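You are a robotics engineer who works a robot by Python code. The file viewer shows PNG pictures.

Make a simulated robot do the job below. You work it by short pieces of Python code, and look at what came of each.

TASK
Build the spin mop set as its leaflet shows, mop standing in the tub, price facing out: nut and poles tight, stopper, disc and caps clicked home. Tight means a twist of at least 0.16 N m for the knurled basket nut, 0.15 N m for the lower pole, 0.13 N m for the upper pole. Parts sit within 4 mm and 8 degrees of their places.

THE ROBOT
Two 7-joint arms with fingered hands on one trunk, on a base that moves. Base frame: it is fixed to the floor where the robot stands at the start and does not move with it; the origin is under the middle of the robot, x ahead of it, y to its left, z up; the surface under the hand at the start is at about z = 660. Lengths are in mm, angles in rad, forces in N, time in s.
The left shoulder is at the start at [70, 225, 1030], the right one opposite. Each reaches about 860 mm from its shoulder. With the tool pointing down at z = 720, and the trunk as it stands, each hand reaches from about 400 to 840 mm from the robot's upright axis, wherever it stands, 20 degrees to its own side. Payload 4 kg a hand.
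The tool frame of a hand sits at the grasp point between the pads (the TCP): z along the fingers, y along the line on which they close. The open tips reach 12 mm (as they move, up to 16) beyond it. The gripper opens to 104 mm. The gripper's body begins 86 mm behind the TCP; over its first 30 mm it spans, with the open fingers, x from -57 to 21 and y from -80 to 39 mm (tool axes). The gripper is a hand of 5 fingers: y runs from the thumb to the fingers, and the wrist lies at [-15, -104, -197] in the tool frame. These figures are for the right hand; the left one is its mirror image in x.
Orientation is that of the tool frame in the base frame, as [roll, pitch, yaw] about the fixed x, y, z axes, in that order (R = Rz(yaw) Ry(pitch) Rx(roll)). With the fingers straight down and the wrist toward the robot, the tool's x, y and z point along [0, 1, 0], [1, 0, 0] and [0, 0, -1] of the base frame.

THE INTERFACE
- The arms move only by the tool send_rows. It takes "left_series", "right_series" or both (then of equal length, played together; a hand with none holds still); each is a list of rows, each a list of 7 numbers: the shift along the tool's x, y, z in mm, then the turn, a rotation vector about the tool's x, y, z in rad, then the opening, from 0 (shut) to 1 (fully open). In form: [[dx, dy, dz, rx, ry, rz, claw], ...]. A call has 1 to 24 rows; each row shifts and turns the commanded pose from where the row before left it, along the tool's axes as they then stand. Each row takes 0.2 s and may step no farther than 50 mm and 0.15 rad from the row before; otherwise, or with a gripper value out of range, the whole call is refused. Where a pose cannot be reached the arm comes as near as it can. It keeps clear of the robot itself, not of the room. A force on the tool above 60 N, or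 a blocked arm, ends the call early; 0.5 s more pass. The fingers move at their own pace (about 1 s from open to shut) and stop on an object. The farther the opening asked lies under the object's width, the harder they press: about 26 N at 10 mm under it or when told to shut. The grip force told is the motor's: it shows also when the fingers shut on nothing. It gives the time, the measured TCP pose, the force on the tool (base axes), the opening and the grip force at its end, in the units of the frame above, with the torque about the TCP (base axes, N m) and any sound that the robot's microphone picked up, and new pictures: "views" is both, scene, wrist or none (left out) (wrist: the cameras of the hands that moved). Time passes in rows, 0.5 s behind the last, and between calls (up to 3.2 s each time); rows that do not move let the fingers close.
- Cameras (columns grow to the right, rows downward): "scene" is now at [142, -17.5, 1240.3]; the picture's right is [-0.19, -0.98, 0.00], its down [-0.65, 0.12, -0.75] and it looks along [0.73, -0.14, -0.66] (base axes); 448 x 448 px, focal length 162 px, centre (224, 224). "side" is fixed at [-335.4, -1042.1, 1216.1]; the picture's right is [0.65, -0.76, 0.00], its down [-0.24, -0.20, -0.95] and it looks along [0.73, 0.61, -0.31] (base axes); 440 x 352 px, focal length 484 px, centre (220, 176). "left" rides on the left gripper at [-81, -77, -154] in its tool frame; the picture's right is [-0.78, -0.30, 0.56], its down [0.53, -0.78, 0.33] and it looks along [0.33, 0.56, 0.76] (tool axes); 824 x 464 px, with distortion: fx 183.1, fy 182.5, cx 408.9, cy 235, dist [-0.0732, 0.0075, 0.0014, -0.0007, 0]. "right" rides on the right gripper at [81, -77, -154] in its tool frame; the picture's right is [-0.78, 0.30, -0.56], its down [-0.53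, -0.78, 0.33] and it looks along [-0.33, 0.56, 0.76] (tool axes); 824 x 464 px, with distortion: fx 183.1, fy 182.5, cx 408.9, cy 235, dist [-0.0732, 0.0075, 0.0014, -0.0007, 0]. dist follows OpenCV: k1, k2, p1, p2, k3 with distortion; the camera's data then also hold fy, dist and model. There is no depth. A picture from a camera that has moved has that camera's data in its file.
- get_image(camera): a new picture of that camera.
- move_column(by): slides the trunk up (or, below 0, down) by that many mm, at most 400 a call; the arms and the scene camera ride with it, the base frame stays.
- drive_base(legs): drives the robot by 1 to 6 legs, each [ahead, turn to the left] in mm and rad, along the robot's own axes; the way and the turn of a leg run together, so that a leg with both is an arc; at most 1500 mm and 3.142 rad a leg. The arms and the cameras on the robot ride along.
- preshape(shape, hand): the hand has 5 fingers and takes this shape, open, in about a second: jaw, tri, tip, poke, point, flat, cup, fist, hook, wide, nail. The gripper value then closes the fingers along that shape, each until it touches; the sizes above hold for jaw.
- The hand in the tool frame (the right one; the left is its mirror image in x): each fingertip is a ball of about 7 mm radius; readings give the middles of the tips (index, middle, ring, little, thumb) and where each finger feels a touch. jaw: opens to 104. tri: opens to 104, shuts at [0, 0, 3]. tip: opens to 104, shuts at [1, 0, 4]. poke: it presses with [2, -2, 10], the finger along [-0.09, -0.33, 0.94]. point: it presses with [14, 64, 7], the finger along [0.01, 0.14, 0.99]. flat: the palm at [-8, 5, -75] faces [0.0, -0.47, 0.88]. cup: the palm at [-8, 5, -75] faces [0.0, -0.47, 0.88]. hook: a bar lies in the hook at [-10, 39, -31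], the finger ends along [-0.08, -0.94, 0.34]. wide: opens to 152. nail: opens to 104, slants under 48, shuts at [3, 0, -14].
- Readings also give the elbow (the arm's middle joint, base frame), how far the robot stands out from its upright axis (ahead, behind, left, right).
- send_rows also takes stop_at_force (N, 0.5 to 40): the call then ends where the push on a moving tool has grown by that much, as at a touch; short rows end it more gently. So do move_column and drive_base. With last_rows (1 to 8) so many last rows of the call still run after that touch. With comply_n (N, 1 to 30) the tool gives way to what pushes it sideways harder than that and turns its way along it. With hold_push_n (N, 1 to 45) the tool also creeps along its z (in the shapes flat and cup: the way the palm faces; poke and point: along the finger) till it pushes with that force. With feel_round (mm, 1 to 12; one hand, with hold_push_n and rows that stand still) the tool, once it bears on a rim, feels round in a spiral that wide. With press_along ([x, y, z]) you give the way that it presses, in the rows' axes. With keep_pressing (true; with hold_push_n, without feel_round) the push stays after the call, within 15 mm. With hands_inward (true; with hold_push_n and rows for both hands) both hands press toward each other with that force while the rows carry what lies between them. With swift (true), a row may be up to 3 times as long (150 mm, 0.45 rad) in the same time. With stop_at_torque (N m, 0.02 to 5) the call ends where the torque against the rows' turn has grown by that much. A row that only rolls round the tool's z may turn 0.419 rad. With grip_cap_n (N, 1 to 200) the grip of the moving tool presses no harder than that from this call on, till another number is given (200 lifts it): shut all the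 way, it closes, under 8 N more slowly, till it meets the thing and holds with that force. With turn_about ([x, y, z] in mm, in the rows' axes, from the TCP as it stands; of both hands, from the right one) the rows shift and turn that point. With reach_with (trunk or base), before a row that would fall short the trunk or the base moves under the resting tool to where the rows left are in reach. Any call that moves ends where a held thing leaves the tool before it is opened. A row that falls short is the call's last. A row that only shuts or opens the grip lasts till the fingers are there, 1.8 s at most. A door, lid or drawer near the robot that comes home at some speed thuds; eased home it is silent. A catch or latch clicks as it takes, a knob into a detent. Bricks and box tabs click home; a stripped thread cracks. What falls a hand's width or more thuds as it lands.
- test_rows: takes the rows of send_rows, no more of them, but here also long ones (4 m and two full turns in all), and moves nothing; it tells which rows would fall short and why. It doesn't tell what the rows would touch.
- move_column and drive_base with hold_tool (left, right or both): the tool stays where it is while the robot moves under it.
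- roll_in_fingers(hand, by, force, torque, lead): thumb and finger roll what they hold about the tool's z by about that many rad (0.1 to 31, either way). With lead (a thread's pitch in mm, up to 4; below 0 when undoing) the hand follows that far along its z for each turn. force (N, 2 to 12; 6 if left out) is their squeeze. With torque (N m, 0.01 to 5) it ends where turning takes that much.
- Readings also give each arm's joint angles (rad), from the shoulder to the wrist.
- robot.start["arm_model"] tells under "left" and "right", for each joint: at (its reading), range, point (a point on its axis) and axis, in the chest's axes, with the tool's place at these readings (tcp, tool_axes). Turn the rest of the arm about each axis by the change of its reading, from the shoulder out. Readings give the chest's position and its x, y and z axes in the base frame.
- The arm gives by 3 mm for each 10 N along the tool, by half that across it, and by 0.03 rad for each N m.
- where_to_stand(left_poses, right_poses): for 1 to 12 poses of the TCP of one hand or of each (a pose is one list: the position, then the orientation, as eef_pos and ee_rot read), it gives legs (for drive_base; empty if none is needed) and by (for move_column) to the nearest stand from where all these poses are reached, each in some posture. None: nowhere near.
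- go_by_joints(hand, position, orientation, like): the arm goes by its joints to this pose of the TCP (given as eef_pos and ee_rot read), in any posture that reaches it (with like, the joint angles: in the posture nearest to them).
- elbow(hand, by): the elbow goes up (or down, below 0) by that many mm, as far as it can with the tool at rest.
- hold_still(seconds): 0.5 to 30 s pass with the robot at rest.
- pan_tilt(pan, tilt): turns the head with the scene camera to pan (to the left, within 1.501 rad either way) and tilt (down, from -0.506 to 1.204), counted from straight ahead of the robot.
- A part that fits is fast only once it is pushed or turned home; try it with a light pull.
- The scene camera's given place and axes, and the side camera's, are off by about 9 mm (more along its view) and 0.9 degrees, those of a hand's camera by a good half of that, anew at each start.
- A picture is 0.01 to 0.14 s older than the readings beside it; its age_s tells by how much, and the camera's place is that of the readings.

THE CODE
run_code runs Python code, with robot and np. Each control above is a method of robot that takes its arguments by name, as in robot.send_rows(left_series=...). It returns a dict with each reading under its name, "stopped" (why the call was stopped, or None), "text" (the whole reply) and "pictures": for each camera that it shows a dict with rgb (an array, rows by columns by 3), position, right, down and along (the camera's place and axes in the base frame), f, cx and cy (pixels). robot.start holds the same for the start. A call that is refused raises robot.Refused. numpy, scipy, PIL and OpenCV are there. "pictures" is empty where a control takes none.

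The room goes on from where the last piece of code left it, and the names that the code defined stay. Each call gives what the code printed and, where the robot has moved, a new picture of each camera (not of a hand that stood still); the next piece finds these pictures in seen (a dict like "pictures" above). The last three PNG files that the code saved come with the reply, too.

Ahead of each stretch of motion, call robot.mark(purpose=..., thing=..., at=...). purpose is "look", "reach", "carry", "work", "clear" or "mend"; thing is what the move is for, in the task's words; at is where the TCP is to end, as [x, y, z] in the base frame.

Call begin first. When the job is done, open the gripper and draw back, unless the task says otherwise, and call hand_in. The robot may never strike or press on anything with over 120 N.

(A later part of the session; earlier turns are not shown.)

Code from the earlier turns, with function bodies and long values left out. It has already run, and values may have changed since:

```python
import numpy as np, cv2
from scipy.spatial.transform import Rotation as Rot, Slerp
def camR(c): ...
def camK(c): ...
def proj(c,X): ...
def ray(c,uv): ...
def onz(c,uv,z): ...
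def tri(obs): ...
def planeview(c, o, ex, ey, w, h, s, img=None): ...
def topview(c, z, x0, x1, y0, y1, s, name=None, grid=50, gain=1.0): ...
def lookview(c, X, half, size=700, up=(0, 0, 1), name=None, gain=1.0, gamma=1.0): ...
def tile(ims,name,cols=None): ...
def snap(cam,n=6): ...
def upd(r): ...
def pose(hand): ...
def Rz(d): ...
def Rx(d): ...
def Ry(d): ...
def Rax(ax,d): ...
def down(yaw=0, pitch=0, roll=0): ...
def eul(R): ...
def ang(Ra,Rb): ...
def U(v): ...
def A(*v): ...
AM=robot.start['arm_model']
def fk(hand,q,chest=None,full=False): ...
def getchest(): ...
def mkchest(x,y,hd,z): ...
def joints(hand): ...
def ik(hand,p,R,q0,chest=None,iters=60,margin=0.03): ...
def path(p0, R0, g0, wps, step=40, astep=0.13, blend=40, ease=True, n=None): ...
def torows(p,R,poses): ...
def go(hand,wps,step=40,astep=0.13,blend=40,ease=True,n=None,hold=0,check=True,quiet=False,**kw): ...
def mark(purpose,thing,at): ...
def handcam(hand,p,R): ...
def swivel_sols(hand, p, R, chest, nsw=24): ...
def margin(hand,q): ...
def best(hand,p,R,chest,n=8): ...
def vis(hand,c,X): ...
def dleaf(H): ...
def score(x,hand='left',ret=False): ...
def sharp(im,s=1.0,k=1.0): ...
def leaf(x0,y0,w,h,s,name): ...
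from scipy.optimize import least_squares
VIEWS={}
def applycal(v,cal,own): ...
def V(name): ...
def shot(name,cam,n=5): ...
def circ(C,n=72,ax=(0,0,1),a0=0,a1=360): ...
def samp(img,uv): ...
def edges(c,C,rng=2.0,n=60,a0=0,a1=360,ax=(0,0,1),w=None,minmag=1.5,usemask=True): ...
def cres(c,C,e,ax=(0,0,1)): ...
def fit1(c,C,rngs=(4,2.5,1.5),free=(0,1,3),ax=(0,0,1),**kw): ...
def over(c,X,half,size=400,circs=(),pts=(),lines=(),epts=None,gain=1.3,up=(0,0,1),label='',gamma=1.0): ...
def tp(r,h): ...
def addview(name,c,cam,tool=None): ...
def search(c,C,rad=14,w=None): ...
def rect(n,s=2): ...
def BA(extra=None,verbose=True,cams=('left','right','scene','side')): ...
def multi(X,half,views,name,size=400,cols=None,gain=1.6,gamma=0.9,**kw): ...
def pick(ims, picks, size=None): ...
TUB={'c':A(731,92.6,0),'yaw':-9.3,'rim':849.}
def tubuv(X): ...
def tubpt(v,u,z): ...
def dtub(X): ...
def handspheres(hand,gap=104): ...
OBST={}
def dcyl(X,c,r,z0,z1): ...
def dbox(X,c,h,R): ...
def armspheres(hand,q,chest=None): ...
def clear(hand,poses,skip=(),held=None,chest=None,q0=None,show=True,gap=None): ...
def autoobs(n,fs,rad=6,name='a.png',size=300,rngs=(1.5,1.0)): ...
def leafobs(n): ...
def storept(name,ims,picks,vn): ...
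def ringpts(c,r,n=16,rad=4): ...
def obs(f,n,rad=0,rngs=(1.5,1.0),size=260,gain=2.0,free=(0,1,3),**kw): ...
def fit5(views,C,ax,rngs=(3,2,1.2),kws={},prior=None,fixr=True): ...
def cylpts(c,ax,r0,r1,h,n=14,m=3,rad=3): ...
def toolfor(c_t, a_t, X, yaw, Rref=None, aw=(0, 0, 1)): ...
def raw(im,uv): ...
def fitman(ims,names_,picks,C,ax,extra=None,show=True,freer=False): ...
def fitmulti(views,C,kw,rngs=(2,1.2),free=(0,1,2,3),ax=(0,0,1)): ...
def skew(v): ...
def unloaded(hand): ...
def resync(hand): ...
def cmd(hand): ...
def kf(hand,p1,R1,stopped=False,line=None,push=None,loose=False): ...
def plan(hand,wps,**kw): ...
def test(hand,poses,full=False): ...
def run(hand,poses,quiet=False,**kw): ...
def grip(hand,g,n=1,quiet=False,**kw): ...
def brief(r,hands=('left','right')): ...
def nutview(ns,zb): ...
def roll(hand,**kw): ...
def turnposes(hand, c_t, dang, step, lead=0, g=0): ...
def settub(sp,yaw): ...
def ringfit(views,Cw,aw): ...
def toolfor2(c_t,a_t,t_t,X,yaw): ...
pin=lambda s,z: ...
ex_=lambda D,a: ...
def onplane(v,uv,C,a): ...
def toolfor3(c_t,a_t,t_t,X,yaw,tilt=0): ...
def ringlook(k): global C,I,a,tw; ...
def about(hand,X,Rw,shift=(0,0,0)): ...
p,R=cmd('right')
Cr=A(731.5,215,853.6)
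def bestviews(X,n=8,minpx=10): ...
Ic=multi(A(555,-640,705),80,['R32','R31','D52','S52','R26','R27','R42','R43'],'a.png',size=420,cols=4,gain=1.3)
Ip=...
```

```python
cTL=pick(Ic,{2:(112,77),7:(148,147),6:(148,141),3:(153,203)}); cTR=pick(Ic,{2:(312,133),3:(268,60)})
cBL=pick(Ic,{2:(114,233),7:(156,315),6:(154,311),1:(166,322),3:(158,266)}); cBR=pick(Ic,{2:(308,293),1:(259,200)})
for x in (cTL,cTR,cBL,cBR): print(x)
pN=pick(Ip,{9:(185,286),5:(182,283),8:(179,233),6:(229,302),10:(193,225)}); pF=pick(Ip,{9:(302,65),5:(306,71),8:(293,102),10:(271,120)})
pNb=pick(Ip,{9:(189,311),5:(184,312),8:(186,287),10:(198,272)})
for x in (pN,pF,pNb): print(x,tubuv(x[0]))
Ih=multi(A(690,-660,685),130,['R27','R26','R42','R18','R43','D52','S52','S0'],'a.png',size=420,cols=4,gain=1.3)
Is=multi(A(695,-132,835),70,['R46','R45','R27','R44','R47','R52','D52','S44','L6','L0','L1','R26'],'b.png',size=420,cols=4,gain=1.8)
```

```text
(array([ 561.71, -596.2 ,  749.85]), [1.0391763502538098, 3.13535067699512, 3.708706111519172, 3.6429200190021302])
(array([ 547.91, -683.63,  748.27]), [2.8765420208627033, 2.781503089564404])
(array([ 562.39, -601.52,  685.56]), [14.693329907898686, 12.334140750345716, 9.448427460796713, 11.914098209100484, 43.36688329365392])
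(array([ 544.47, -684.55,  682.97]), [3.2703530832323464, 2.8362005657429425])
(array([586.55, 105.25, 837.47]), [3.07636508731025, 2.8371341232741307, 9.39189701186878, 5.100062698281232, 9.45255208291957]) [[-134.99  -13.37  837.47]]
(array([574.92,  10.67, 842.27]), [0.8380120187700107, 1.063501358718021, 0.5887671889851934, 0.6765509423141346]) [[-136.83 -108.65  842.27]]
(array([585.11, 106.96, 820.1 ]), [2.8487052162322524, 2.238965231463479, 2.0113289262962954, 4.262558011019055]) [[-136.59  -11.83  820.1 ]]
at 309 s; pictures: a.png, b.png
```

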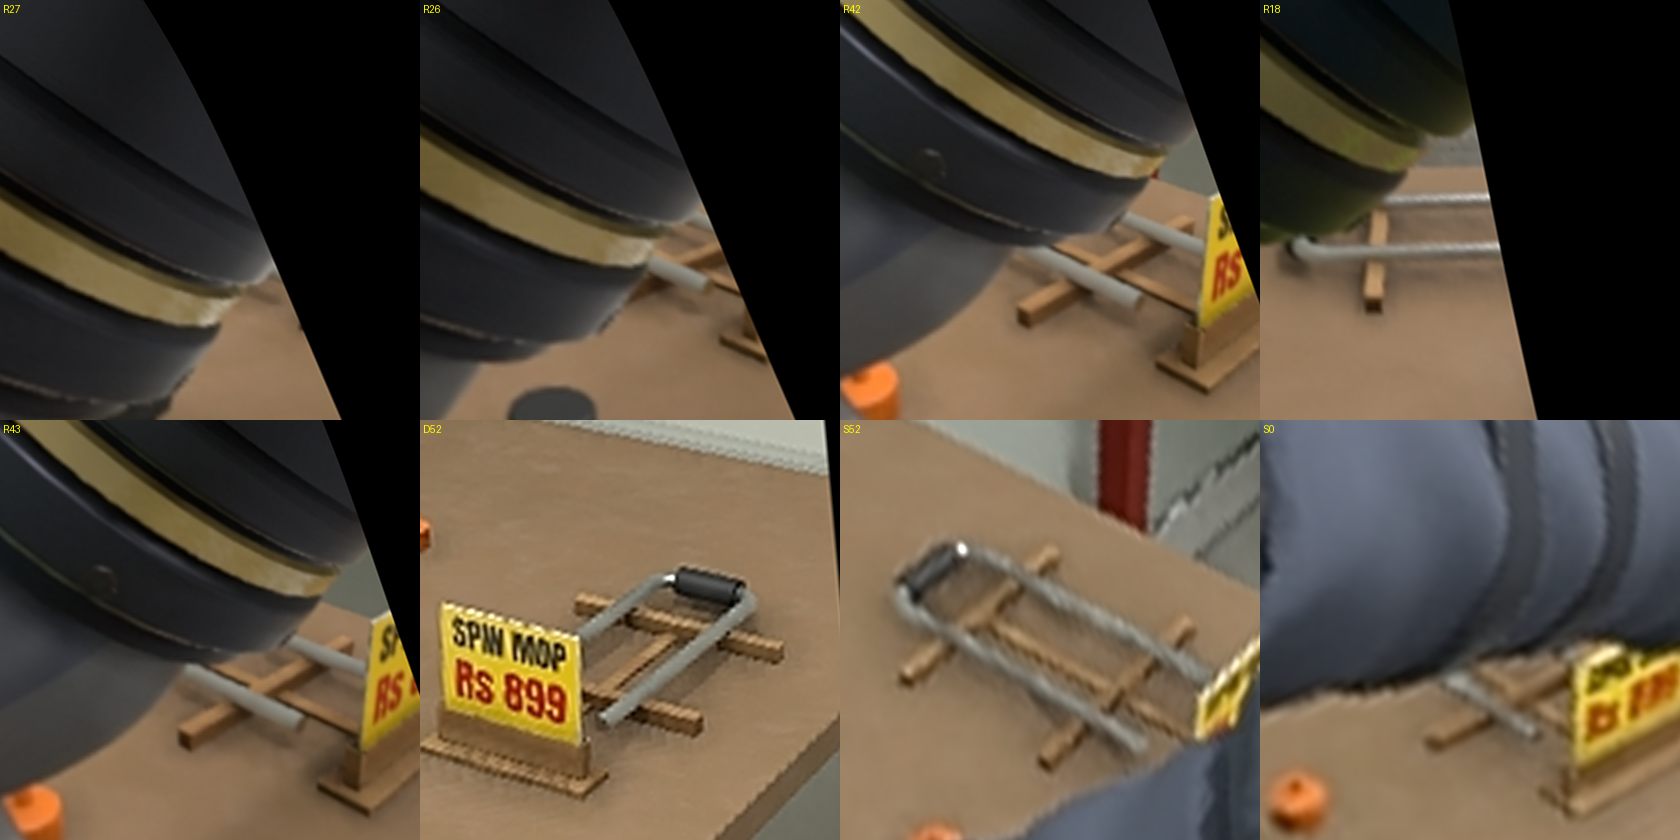

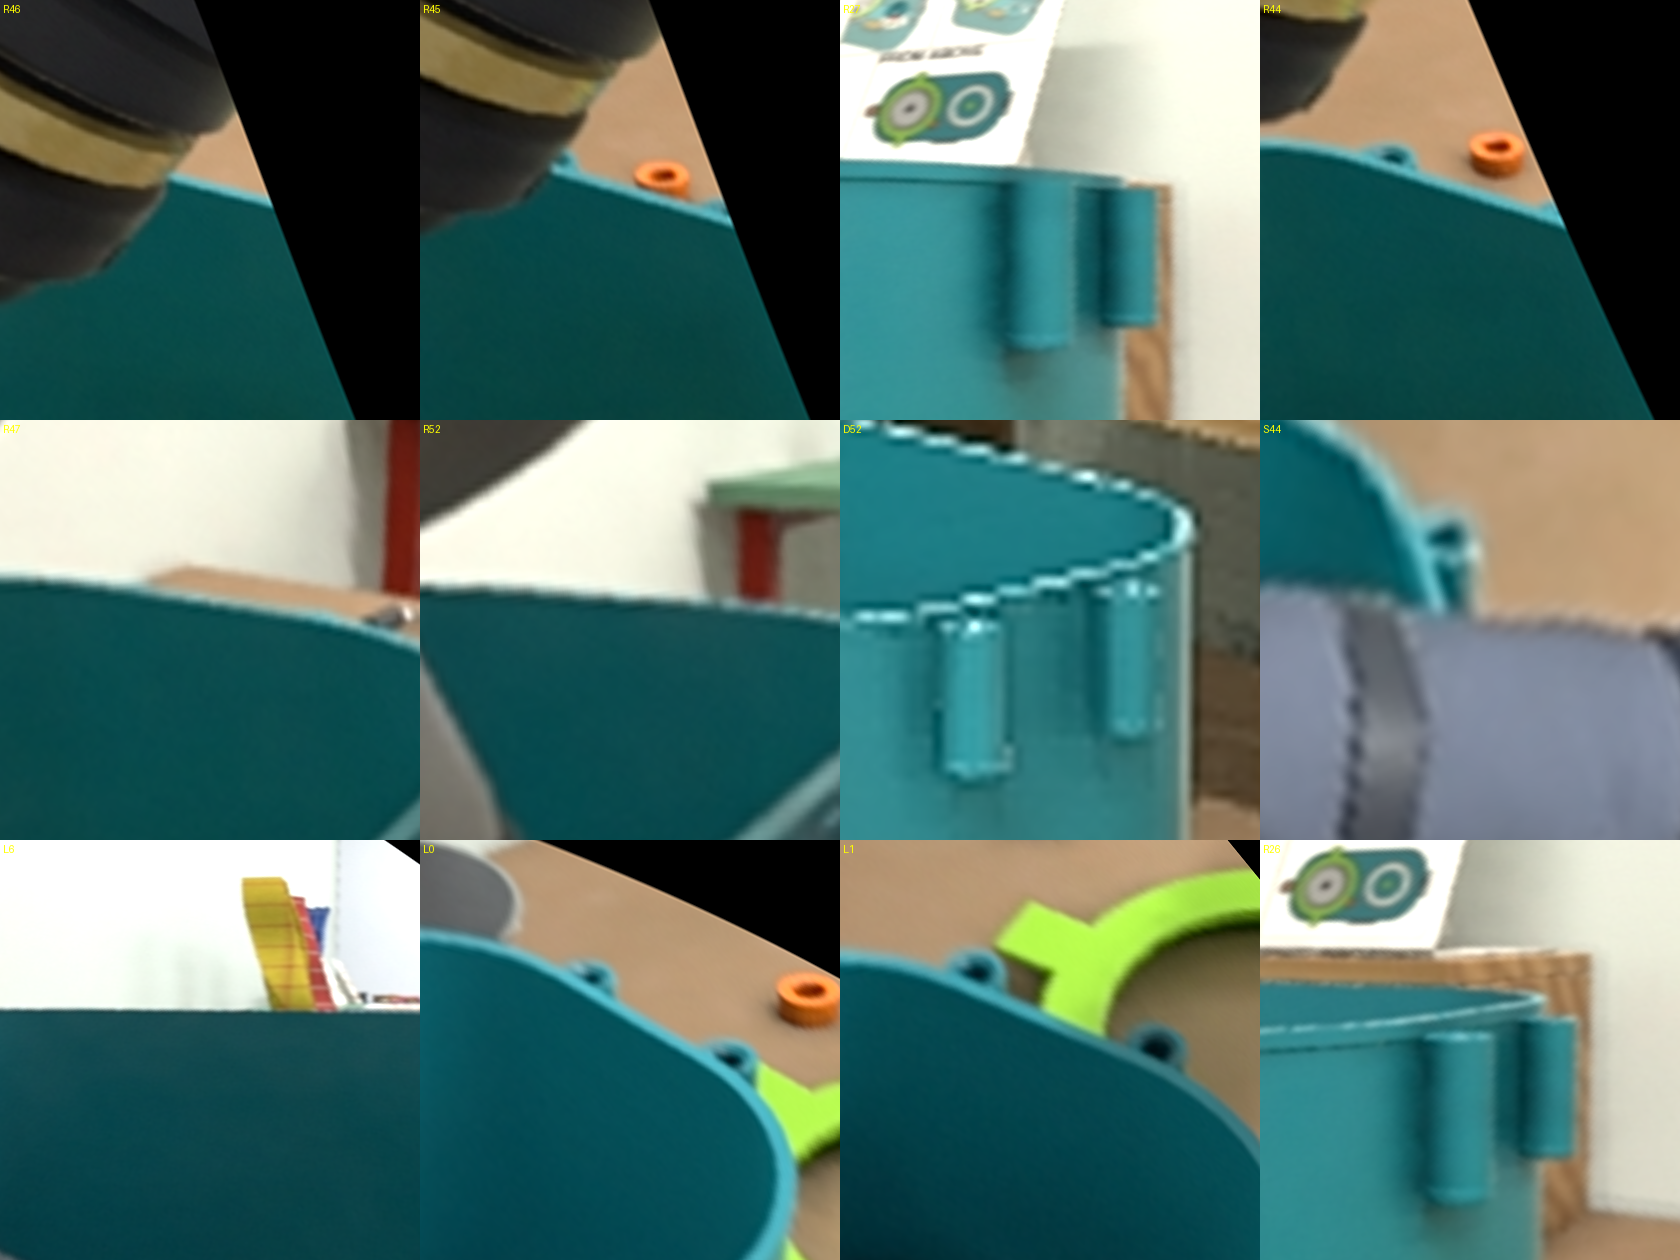

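```python
p_,R_,pts,axs=fk('right',joints('right'),None,True); print(pts); print(np.linalg.norm(pts[3]-pts[1]),np.linalg.norm(pts[5]-pts[3])); print(np.array(AM['right']['range']).T); print(np.array(AM['left']['range']).T)
def RT(z,y):
    z=U(z); y=U(np.array(y,float)-z*(np.array(y,float)@z)); return np.array([np.cross(y,z),y,z]).T
tu=Rz(TUB['yaw'])@A(0,1,0); tv=Rz(TUB['yaw'])@A(1,0,0)
K={'card':(A(555,-640,738),down(-9)),'pocket':(tubpt(-129.5,-60,895),down(-5.9)),'hpick':(A(705,-672,680),down(-99)),'hplace':(A(690,-132,905),RT(tu,tv)),'hplaceHi':(A(690,-132,975),RT(tu,tv)),
 'bpick':(A(392.6,-338,735),down(0)),'bplace':(A(748,359,840),down(45)),'bplaceHi':(A(748,359,930),down(45)),'npick':(A(655,-480,675),down(-20)),'nplace':(A(748,359,880),down(45)),'mpick':(A(409,-483,690),down(0))}
for z in (1242,1140,1040):
    ch=mkchest(160.8,0.7,15,z); print(z,{k:round(float(best('right',*K[k],ch,6)[1]),2) for k in K})
```

```text
[[ 268.46 -130.95 1242.13]
 [ 286.58 -198.56 1242.15]
 [ 359.31 -168.87 1181.85]
 [ 523.39  -80.83 1043.73]
 [ 535.58   17.5  1023.12]
 [ 527.98  227.48 1005.62]
 [ 565.47  211.76  968.6 ]]
330.6203268700386 310.68797931293193
[[-1.15 -0.4  -2.57  0.03 -2.86 -2.01 -3.  ]
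 [ 2.97  2.57  2.57  2.51  2.86  2.01  3.  ]]
[[-1.15 -0.4  -2.57  0.03 -2.86 -2.01 -3.  ]
 [ 2.97  2.57  2.57  2.51  2.86  2.01  3.  ]]
1242 {'card': 0.79, 'pocket': 0.35, 'hpick': -1.0, 'hplace': 0.87, 'hplaceHi': 0.65, 'bpick': 0.33, 'bplace': -1.0, 'bplaceHi': 0.05, 'npick': 0.89, 'nplace': -1.0, 'mpick': 0.37}
1140 {'card': 0.73, 'pocket': 0.3, 'hpick': 0.33, 'hplace': 0.57, 'hplaceHi': 0.41, 'bpick': 0.05, 'bplace': 0.07, 'bplaceHi': 0.11, 'npick': 0.7, 'nplace': 0.1, 'mpick': 0.32}
1040 {'card': 0.39, 'pocket': 0.3, 'hpick': 0.65, 'hplace': 0.36, 'hplaceHi': 0.27, 'bpick': -1.0, 'bplace': 0.11, 'bplaceHi': 0.08, 'npick': 0.62, 'nplace': 0.1, 'mpick': 0.17}
at 309 s; pictures: none, as the robot has not moved
```

```python
p,R=cmd('right')
mark('clear','green ring',p+A(2,6,60))
ps=[(p+A(1,3,0),R,0.35),(p+A(2,6,2),R,0.45),(p+A(2,6,6),R,0.45),(p+A(2,6,14),R,0.45),(p+A(2,6,24),R,0.45),(p+A(2,6,36),R,0.45),(p+A(2,6,48),R,0.45),(p+A(2,6,60),R,0.45)]
print(test('right',ps))
r=run('right',ps,stop_at_force=4)
c3=R.T@(A(731,215,853.6)-cmd('right')[0])
ringlook(53)
```

```text
every row is in reach
  | right joints allow a turn about the tool's z of: [0.524, -2.443]
right p [651.2, 166.3, 889.6] z [0.115, -0.51, -0.852] yaw 11.6 F [0.3, 0.1, -0.7] T [0.0, -0.01, -0.01] gap 47.2 gf 0.1
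    q [1.073, -0.091, -1.539, 1.346, 0.321, -1.923, 1.185] t 311.8 chest z 1240.2
    cmd [651.7  165.85 890.32]
ring [729.89 215.33 853.63] [-0.004, -0.001, 1.0] med 0.2 {('R53', 81.2): 30, ('R53', 112): 43, ('S53', 81.2): 43, ('S53', 112): 38, ('L53', 81.2): 48, ('L53', 112): 43}
[46.72 86.54 14.73] [-0.52  0.01 -0.85]
[596.26 231.51 829.09] [863.71 199.18 830.17]
at 312 s; pictures: scene, right, side, a.png
```

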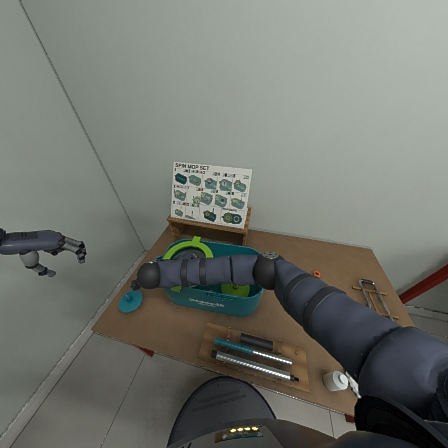

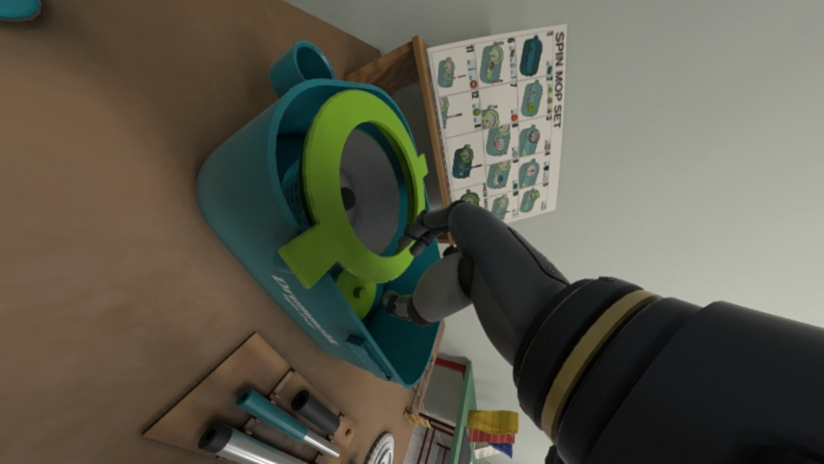

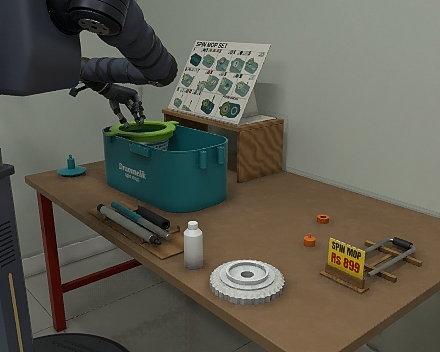

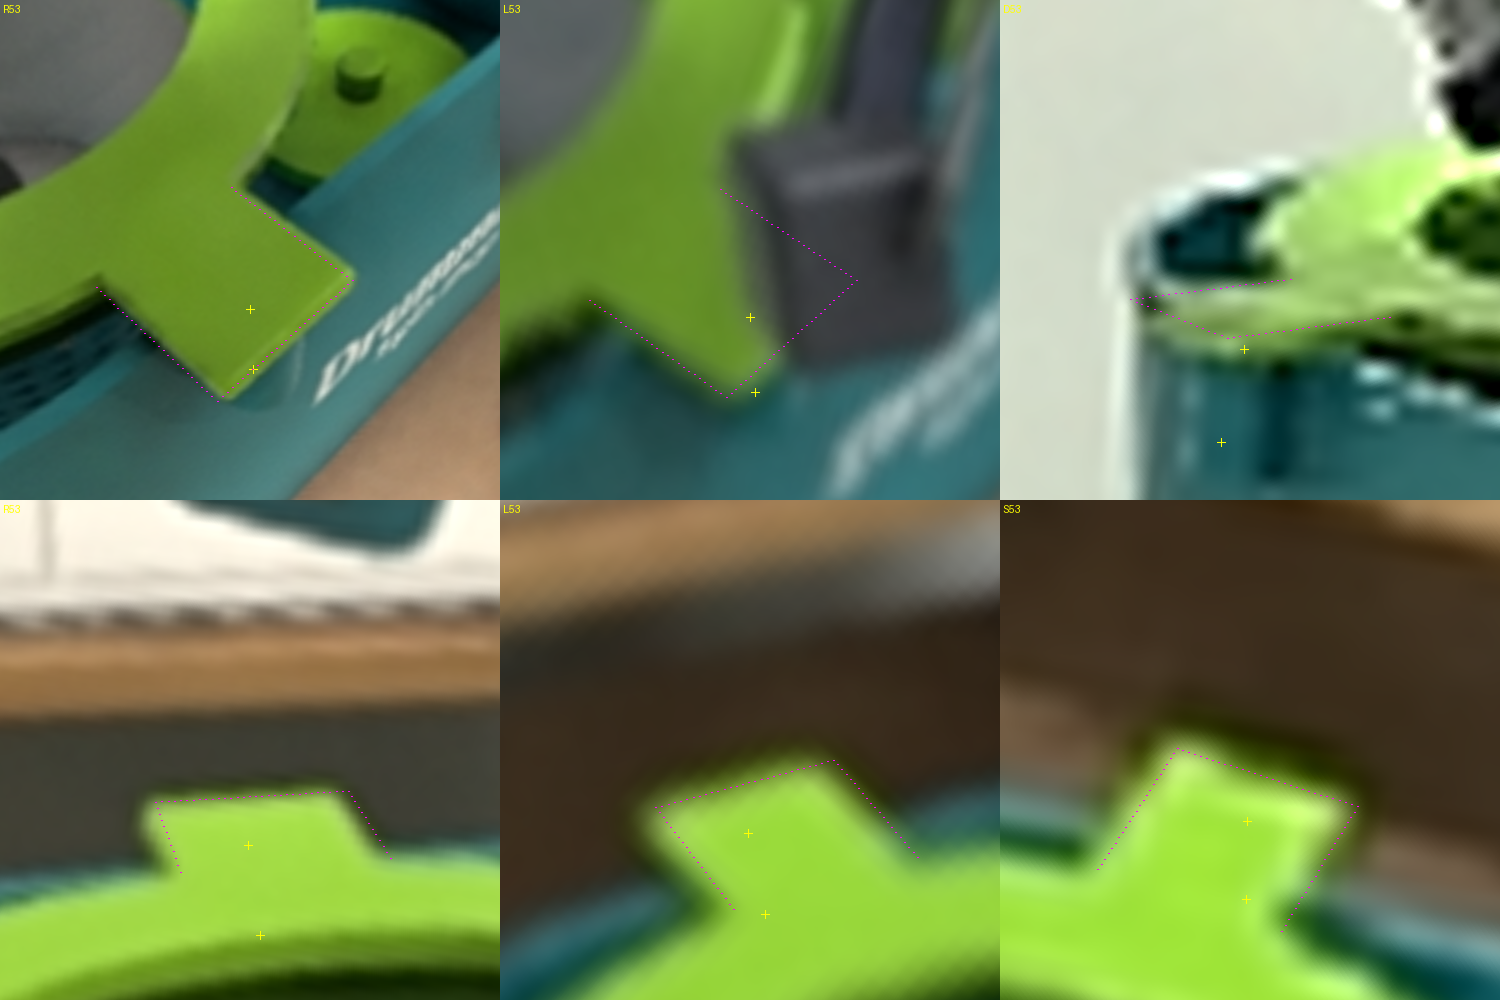

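```python
def tubout(z,inset=0,n=12):
    P=[]
    for cv,cu,a0 in ((1,1,0),(-1,1,90),(-1,-1,180),(1,-1,270)):
        for t in np.radians(np.linspace(a0,a0+90,n)): P.append(tubpt(cv*(123-85)+(85-inset)*np.cos(t),cu*(230-85)+(85-inset)*np.sin(t),z))
    return np.array(P+[P[0]])
I=[over(V('R53'),A(733,214,777),35,500,gain=2.2,circs=[(733.5,214.1,777,12)],pts=[A(733.5,214.1,777)]),over(V('R53'),A(711,-5,690),90,500,gain=2.2,circs=[(710.9,-4.7,682,70),(710.9,-4.7,701,12)]),
   over(V('R53'),A(748,359,813),55,500,gain=2.2,circs=[tuple(tubpt(0,256,813))+(28,)],lines=[tubout(849.5)]),over(V('L53'),A(748,359,813),55,500,gain=2.2,circs=[tuple(tubpt(0,256,813))+(28,)],lines=[tubout(849.5)]),
   over(V('R53'),A(590,70,835),80,500,gain=2.2,lines=[tubout(849.5)],pts=[pN[0],pF[0]]),over(V('R53'),A(660,310,845),80,500,gain=2.2,lines=[tubout(849.5)])]
tile(I,'a.png',3)
```

```text
at 312 s; pictures: a.png
```

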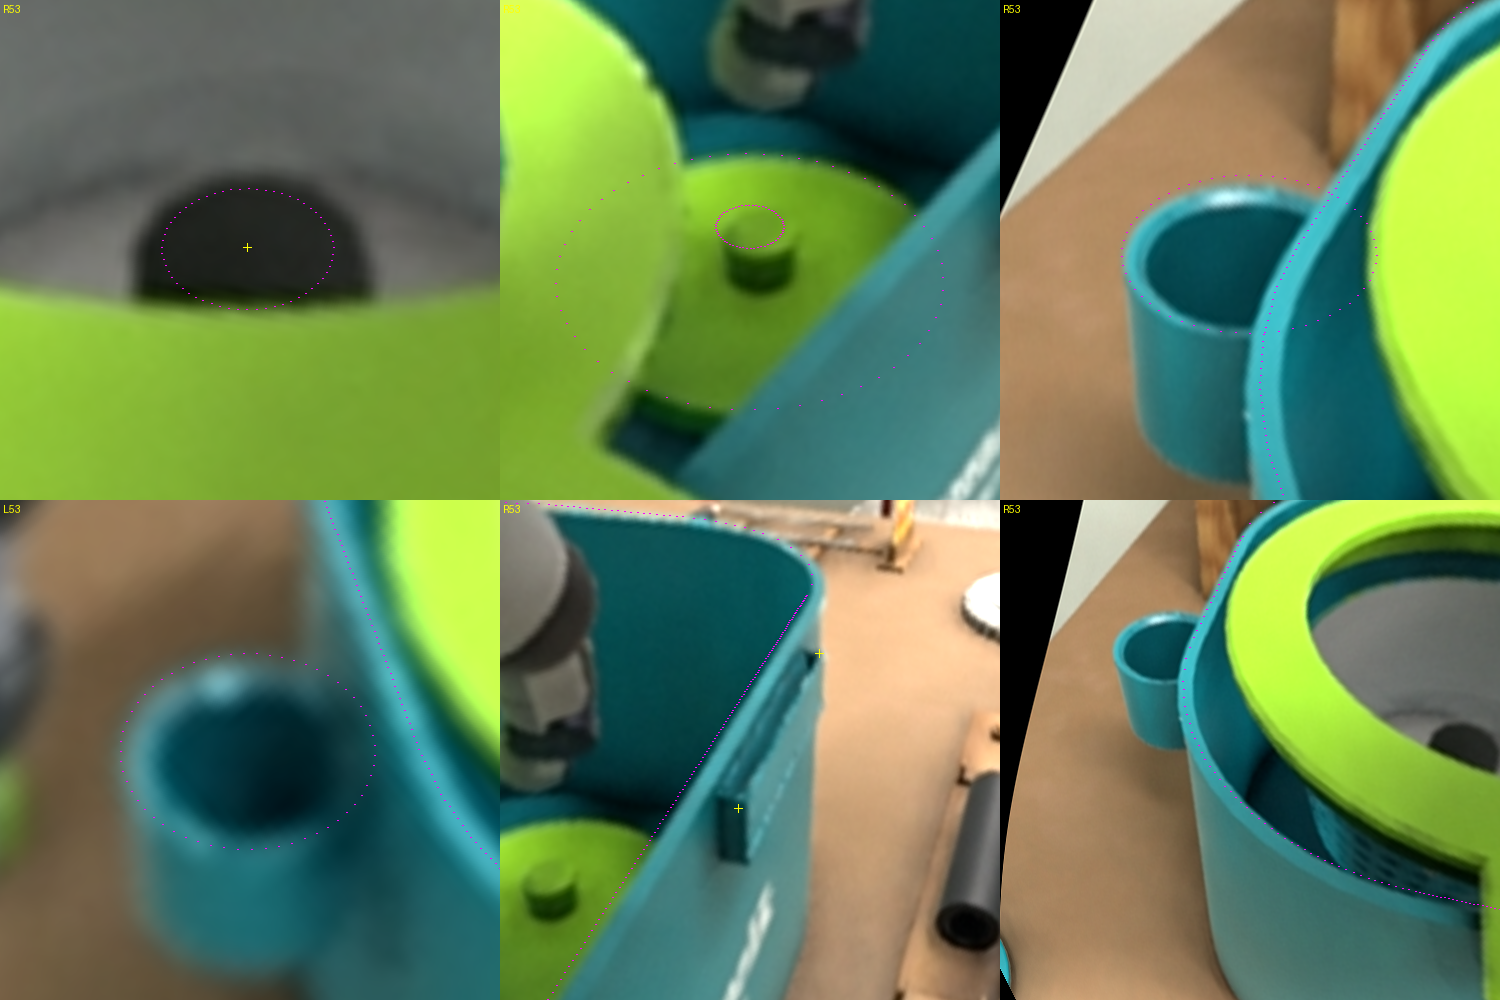

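```python
settub((732.0,214.5),-5.9)
OBST['ring']=lambda X: dcyl(X,(731,215),112,835,854)
OBST['card']=lambda X: dbox(X,A(554.8,-640,705),A(2,45,45),Rz(-9))
OBST['handle']=lambda X: dbox(X,A(700,-670,672),A(105,62,13),Rz(-9.3))
for k in ('stopperT','spindle','basket'): OBST.pop(k,None)
OBST['holder']=lambda X: dcyl(X,tubpt(0,256,0),28,760,813)
OBST['plate']=lambda X: dcyl(X,tubpt(0,-110,0),70,660,683)
cardC=(cTL[0]+cTR[0])/2
ps=plan('right',[(A(640,90,940),None,0.42),(A(600,-300,935),down(-5),0.35),(A(554.8,-640,895),down(-9),0.32)],step=46,astep=0.12,blend=120)
ps=plan('right',[(A(640,90,935),Rot.from_rotvec(Rot.from_matrix(down(0)@cmd('right')[1].T).as_rotvec()*0.25).as_matrix()@cmd('right')[1],0.42),(A(610,-300,935),down(-3),0.35),(A(554.8,-640,895),down(-9),0.32)],step=46,astep=0.12,blend=120)
print(test('right',ps)); clear('right',ps)
```

```text
every row is in reach
n 19 ikerr 0.1 margin 0.03 qend [ 0.51  1.99 -1.68  1.52  0.72  0.29  1.21] | hand-ring 34@0#0, hand-tub 44@0#32
at 312 s; pictures: scene, side
```

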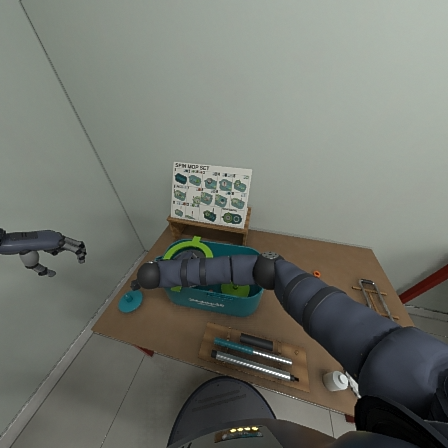

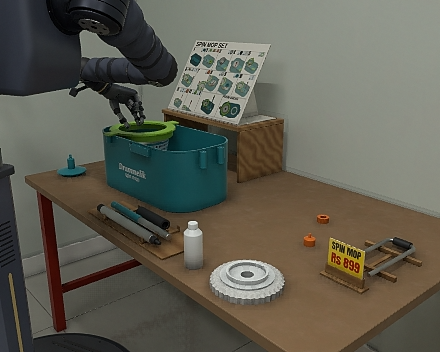

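```python
mark('reach','price card',A(554.8,-640,795))
r=run('right',ps)
r=upd(robot.move_column(by=-100)); brief(r); resync('right'); resync('left')
shot('R54','right'); shot('S54','scene'); shot('D54','side'); shot('L54','left')
cl=[[cTL[0],cTR[0],cTR[0]-A(0,0,63),cTL[0]-A(0,0,63),cTL[0]]]
Ic=multi(A(555,-640,725),75,['R54','S54','D54'],'a.png',size=600,gain=1.3,lines=cl)
```

```text
| right joints allow a turn about the tool's z of: [3.316, -6.283]
right p [554.2, -639.7, 891.3] z [0.003, 0.003, -1.0] yaw -8.6 F [-0.4, -0.4, 0.2] T [-0.01, 0.02, 0.02] gap 34.0 gf 0.1
    q [0.693, 1.986, -1.775, 1.511, 0.48, 0.26, 1.388] t 316.1 chest z 1243.5
    cmd [ 554.93 -640.05  893.89]
left p [541.3, 485.4, 960.2] z [0.001, -0.002, -1.0] yaw -39.9 F [-1.3, 0.5, -0.2] T [-0.02, 0.01, -0.01] gap 51.5 gf 0.1
    q [0.784, 1.292, -0.576, 1.73, 1.792, -1.299, -0.646] t 317.8 chest z 1143.9
right p [554.7, -640.4, 792.7] z [0.005, 0.001, -1.0] yaw -8.6 F [0.5, 0.0, -0.1] T [0.03, -0.01, -0.02] gap 34.9 gf 0.0
    q [0.691, 1.99, -1.772, 1.515, 0.482, 0.257, 1.386] t 317.8 chest z 1143.9
at 318 s; pictures: scene, right, left, side, a.png
```

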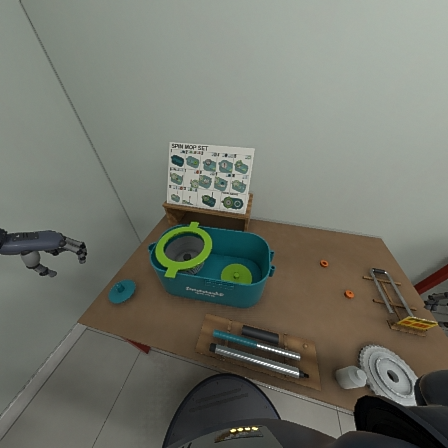

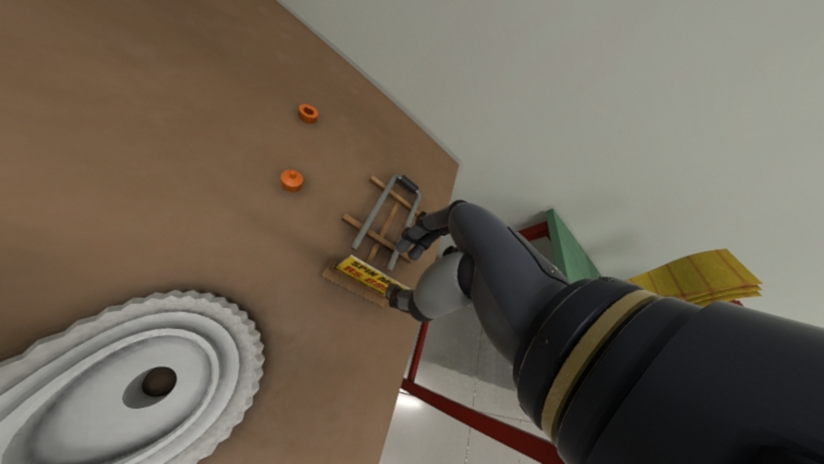

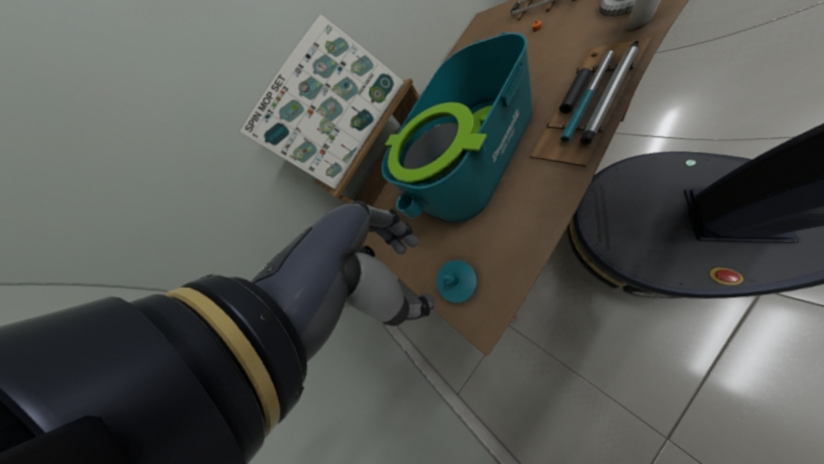

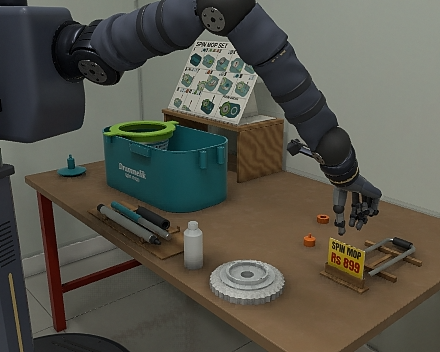

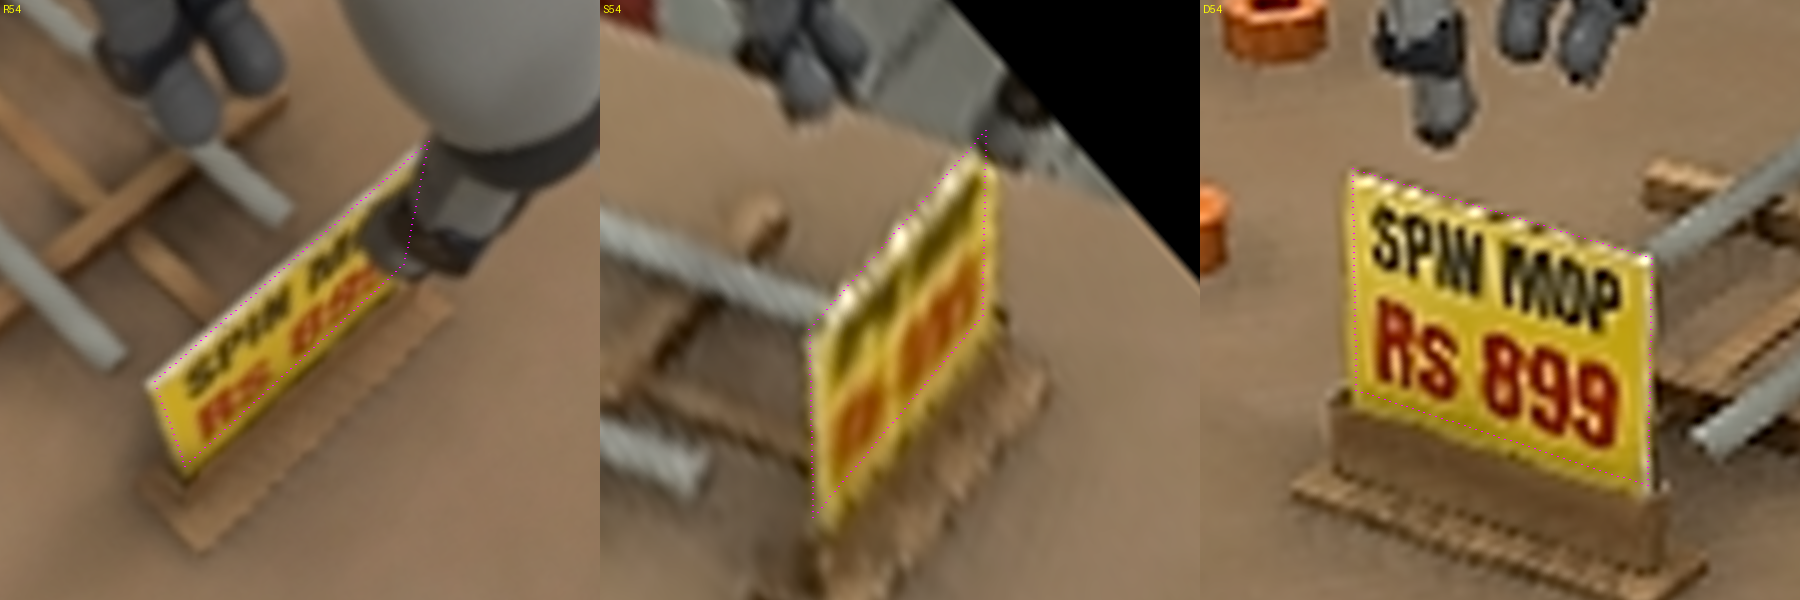

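```python
a1=pick(Ic,{0:(146,384),2:(149,172),1:(214,330)}); a2=pick(Ic,{2:(452,258),1:(382,150)}); print(a1,a2)
X=A(554.6,-639.6,738)
mark('reach','price card',X)
r=go('right',[(X,down(-9.2),0.25)],step=25)
r=grip('right',0.0); print(r['right_fingertips'])
shot('R55','right'); shot('D55','side')
Ic=multi(A(555,-640,725),75,['R55','D55'],'a.png',size=600,gain=1.3,lines=cl)
```

```text
(array([ 561.41, -595.5 ,  749.71]), [7.19485171002898, 2.648811366084603, 5.319700011532089]) (array([ 549.08, -681.84,  745.52]), [9.130220302584375, 8.753739474237351])
  | right joints allow a turn about the tool's z of: [3.491, -1.571]
right p [554.7, -638.8, 738.8] z [-0.006, 0.002, -1.0] yaw -9.2 F [-0.6, 1.2, -0.4] T [-0.03, 0.01, 0.02] gap 23.4 gf 0.0
    q [0.922, 1.874, -2.009, 1.421, 0.578, 0.229, 1.25] t 319.1 chest z 1143.8
    cmd [ 554.6  -639.07  738.51]
  | right joints allow a turn about the tool's z of: [3.491, -1.571]
right p [554.3, -639.0, 739.2] z [-0.005, 0.001, -1.0] yaw -9.4 F [-0.4, 0.1, 0.9] T [0.03, -0.03, -0.03] gap 0.3 gf 26.4
    q [0.922, 1.876, -2.009, 1.422, 0.578, 0.227, 1.25] t 320.4 chest z 1143.8 mean force [0.15, -0.13, 0.16] touch [[8.4, 0.1, 4.4], [-8.4, 1.7, 3.9], None, None, [0.8, -2.0, 2.8]]
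    cmd [ 554.48 -639.05  738.78]
[[9.2, 5.5, 3.8], [-8.8, 5.9, 3.6], [-25.0, -7.5, -55.3], [-35.9, -7.9, -61.5], [-0.1, -7.1, 2.6]]
at 320 s; pictures: scene, right, side, a.png
```

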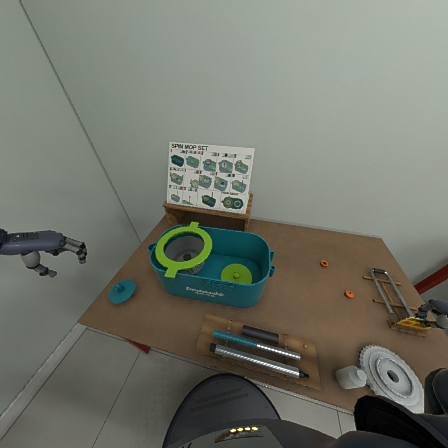

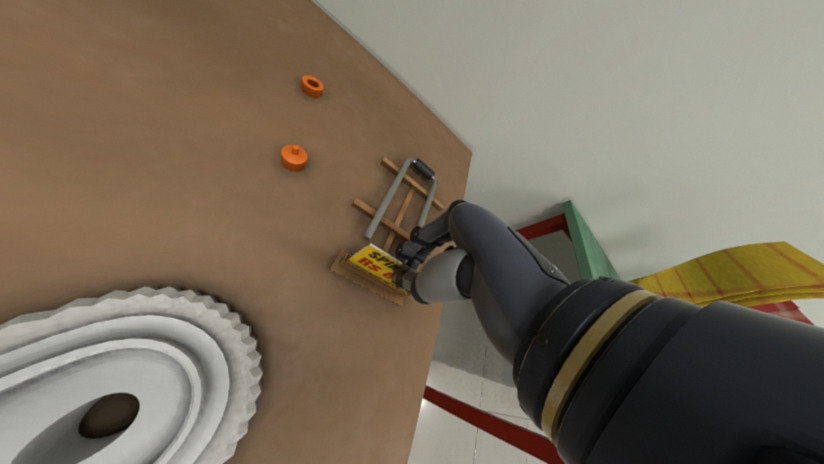

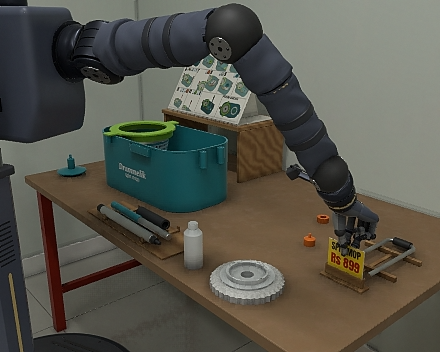

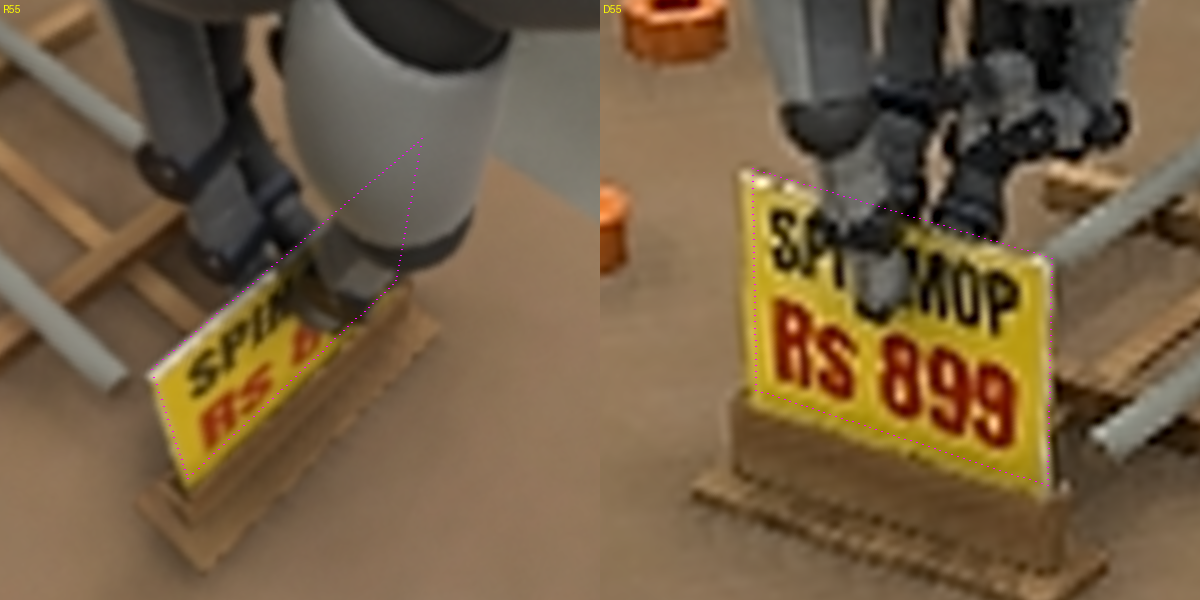

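```python
p,R=cmd('right')
mark('carry','price card',tubpt(-129.5,-60,896))
r=run('right',[(p+A(0,0,z),R,0) for z in (5,13,24,40,60,80)])
shot('R56','right'); shot('D56','side'); shot('S56','scene')
p,R=pose('right')
cl=[[p+R@A(x,-1,z) for x,z in ((45,-11),(-45,-11),(-45,75),(45,75),(45,-11))]]
Ic=multi(p-A(0,0,35),75,['R56','S56','D56'],'a.png',size=600,gain=1.3,lines=cl)
```

```text
| right joints allow a turn about the tool's z of: [3.316, -6.283]
right p [555.0, -636.0, 818.0] z [-0.006, -0.001, -1.0] yaw -9.2 F [-0.6, -0.2, 0.3] T [0.0, -0.01, 0.01] gap 0.3 gf 26.4
    q [0.569, 2.046, -1.665, 1.566, 0.478, 0.262, 1.438] t 322.1 chest z 1143.8 touch [[9.2, 1.3, 4.0], [-12.5, 0.8, 3.2], None, None, [-0.7, -0.8, 3.2]]
    cmd [ 554.57 -638.65  818.69]
at 322 s; pictures: scene, right, side, a.png
```

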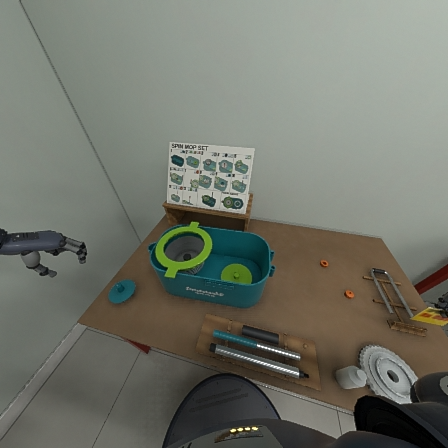

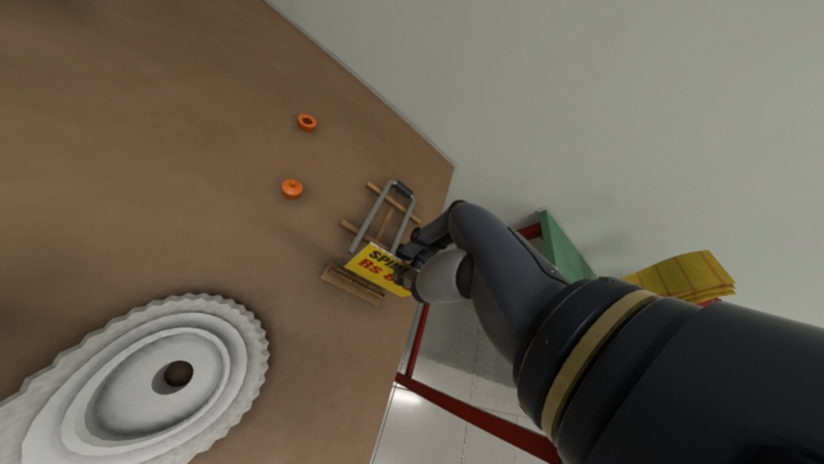

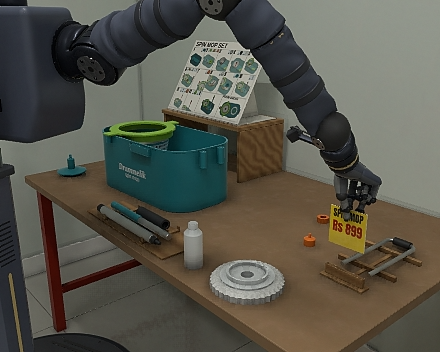

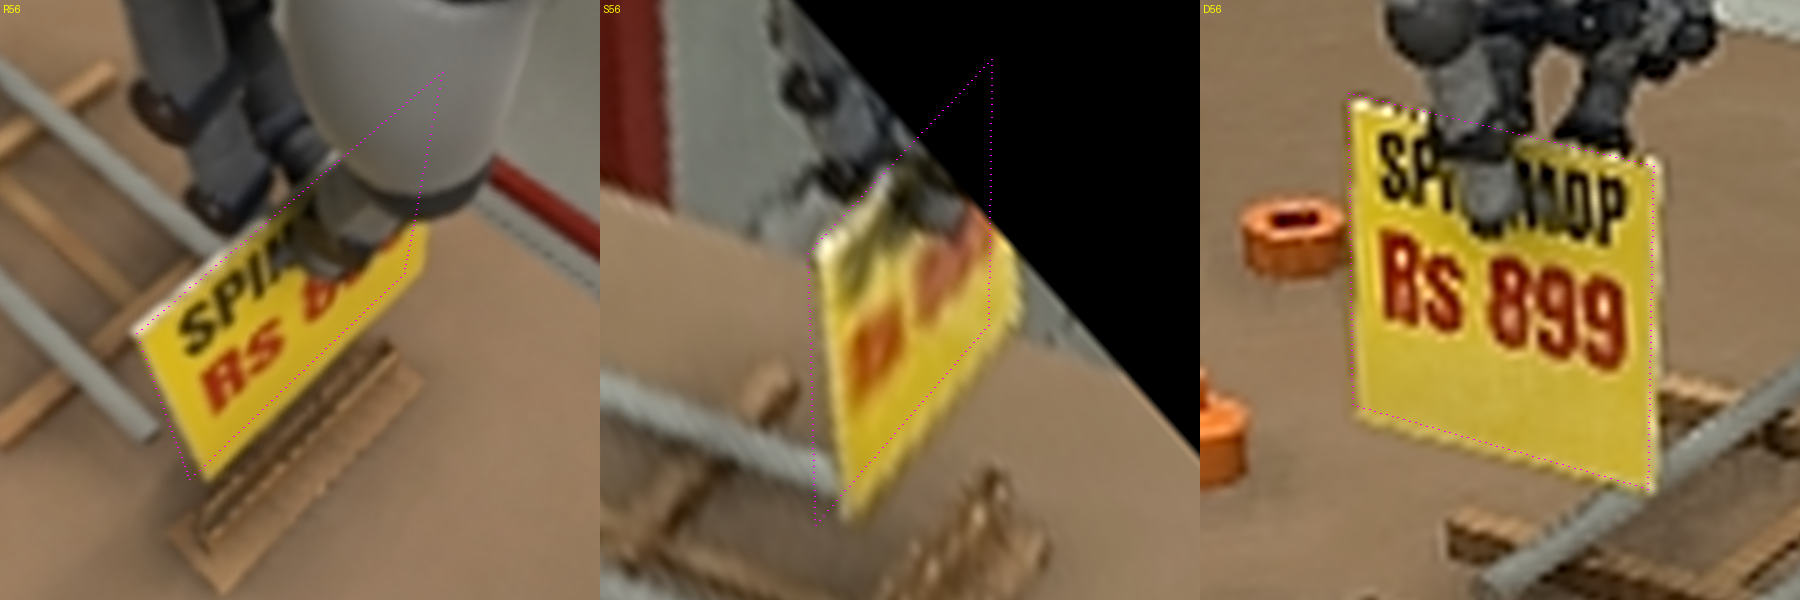

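```python
def fitrigid(ims,picks,model,x0,pr,hand='right',shiftsd=None,extra0=(),extrasd=(),tool=None):
    # model(extra)->dict name->point in object frame; object pose in tool frame x=(t,rotvec deg)
    p,R=tool or pose(hand); ne=len(extra0); idx=sorted(picks)
    def un(x): return x[:3],Rot.from_rotvec(np.radians(x[3:6])).as_matrix(),x[6:6+ne]
    def f(x):
        t,Q,e=un(x); M=model(e); r=[(x[:6]-np.array(x0))/np.array(pr),(e-np.array(extra0))/np.array(extrasd) if ne else []]
        for j,i in enumerate(idx):
            v=ims[i].v; sh=x[6+ne+3*j:9+ne+3*j]; sd=(shiftsd or {}).get(i,1.5); r.append(sh/sd)
            for nm,uv in picks[i].items():
                X=p+R@(t+Q@M[nm])+sh; s=np.linalg.norm(X-v['position'])/v['f']; r.append((proj(v,X)[0]-np.array(uv[:2]))*s/(uv[2] if len(uv)>2 else 0.8))
        return np.concatenate(r)
    o=least_squares(f,np.r_[x0,extra0,np.zeros(3*len(idx))],loss='soft_l1'); sd=np.sqrt(np.diag(np.linalg.inv(o.jac.T@o.jac)))
    print('pose',o.x[:6],'extra',o.x[6:6+ne],'sd',sd[:6+ne],'shifts',o.x[6+ne:],'cost %.1f'%o.cost); return un(o.x)
cm=lambda e:{'TL':A(e[0]/2,-1,-e[2]),'TR':A(-e[0]/2,-1,-e[2]),'BL':A(e[0]/2,-1,e[1]-e[2]),'BR':A(-e[0]/2,-1,e[1]-e[2])}
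tc,Qc,ec=fitrigid(Ic,{0:{'TL':(134,335,.5),'BL':(206,482,.5),'BR':(425,266,.7)},1:{'TL':(218,246,1.5),'BL':(250,520,1.5),'BR':(424,305,2)},2:{'TL':(150,103),'TR':(453,163),'BL':(157,415),'BR':(453,493)}},cm,[0,-0.5,3,0,0,0],[3,0.7,0.01,10,5,5],shiftsd={0:0.5,1:3,2:3},extra0=[90,86,14],extrasd=[3,4,4])
cb_t=tc+Qc@A(0,0,ec[1]-ec[2]); print(cb_t)
```

```text
pose [-0.66 -0.71  3.    2.78 -2.23  0.58] extra [90.87 84.98 15.17] sd [0.78 0.64 0.01 0.52 0.33 0.53 0.79 0.98 1.58] shifts [-0.05  0.05  0.04 -2.89 -1.57  1.15  0.1  -0.41 -1.91] cost 3.0
[-3.35 -4.11 72.68]
at 322 s; pictures: none, as the robot has not moved
```

```python
OBST.pop('card',None); OBST['cstand']=lambda X: dbox(X,A(554.8,-640,672),A(16,56,12),Rz(-9))
Rc=down(-5.9)@Qc.T
Xb=tubpt(-130,-60.5,856); ph=Xb-Rc@cb_t
held=np.array([list(tc+Qc@A(x,0,z))+[2] for x in (-45,0,45) for z in (-14,30,70)])
ps=plan('right',[(A(565,-520,915),None,0),(A(580,-250,950),Rc,0),(ph+A(-4,-20,22),Rc,0),(ph,Rc,0)],step=46,blend=70)
print(test('right',ps)); clear('right',ps,held=held)
```

```text
right hand would fall short: row 8, 9, 10, 11, 12, 13, 14, 15, 16, 17, 18 (row 8: joint 4 at its end (1 is at the shoulder); short by 5.0 mm and 0.0 rad; another posture of the arm reaches the last pose; with reach_with the robot looks for a place from which t
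n 18 ikerr 54.4 margin 0.03 qend [-1.12  2.54  1.1   2.38  1.04 -1.31  2.21] | held-bottle -2@17#5, held-tub 7@17#8
at 322 s; pictures: scene, side
```

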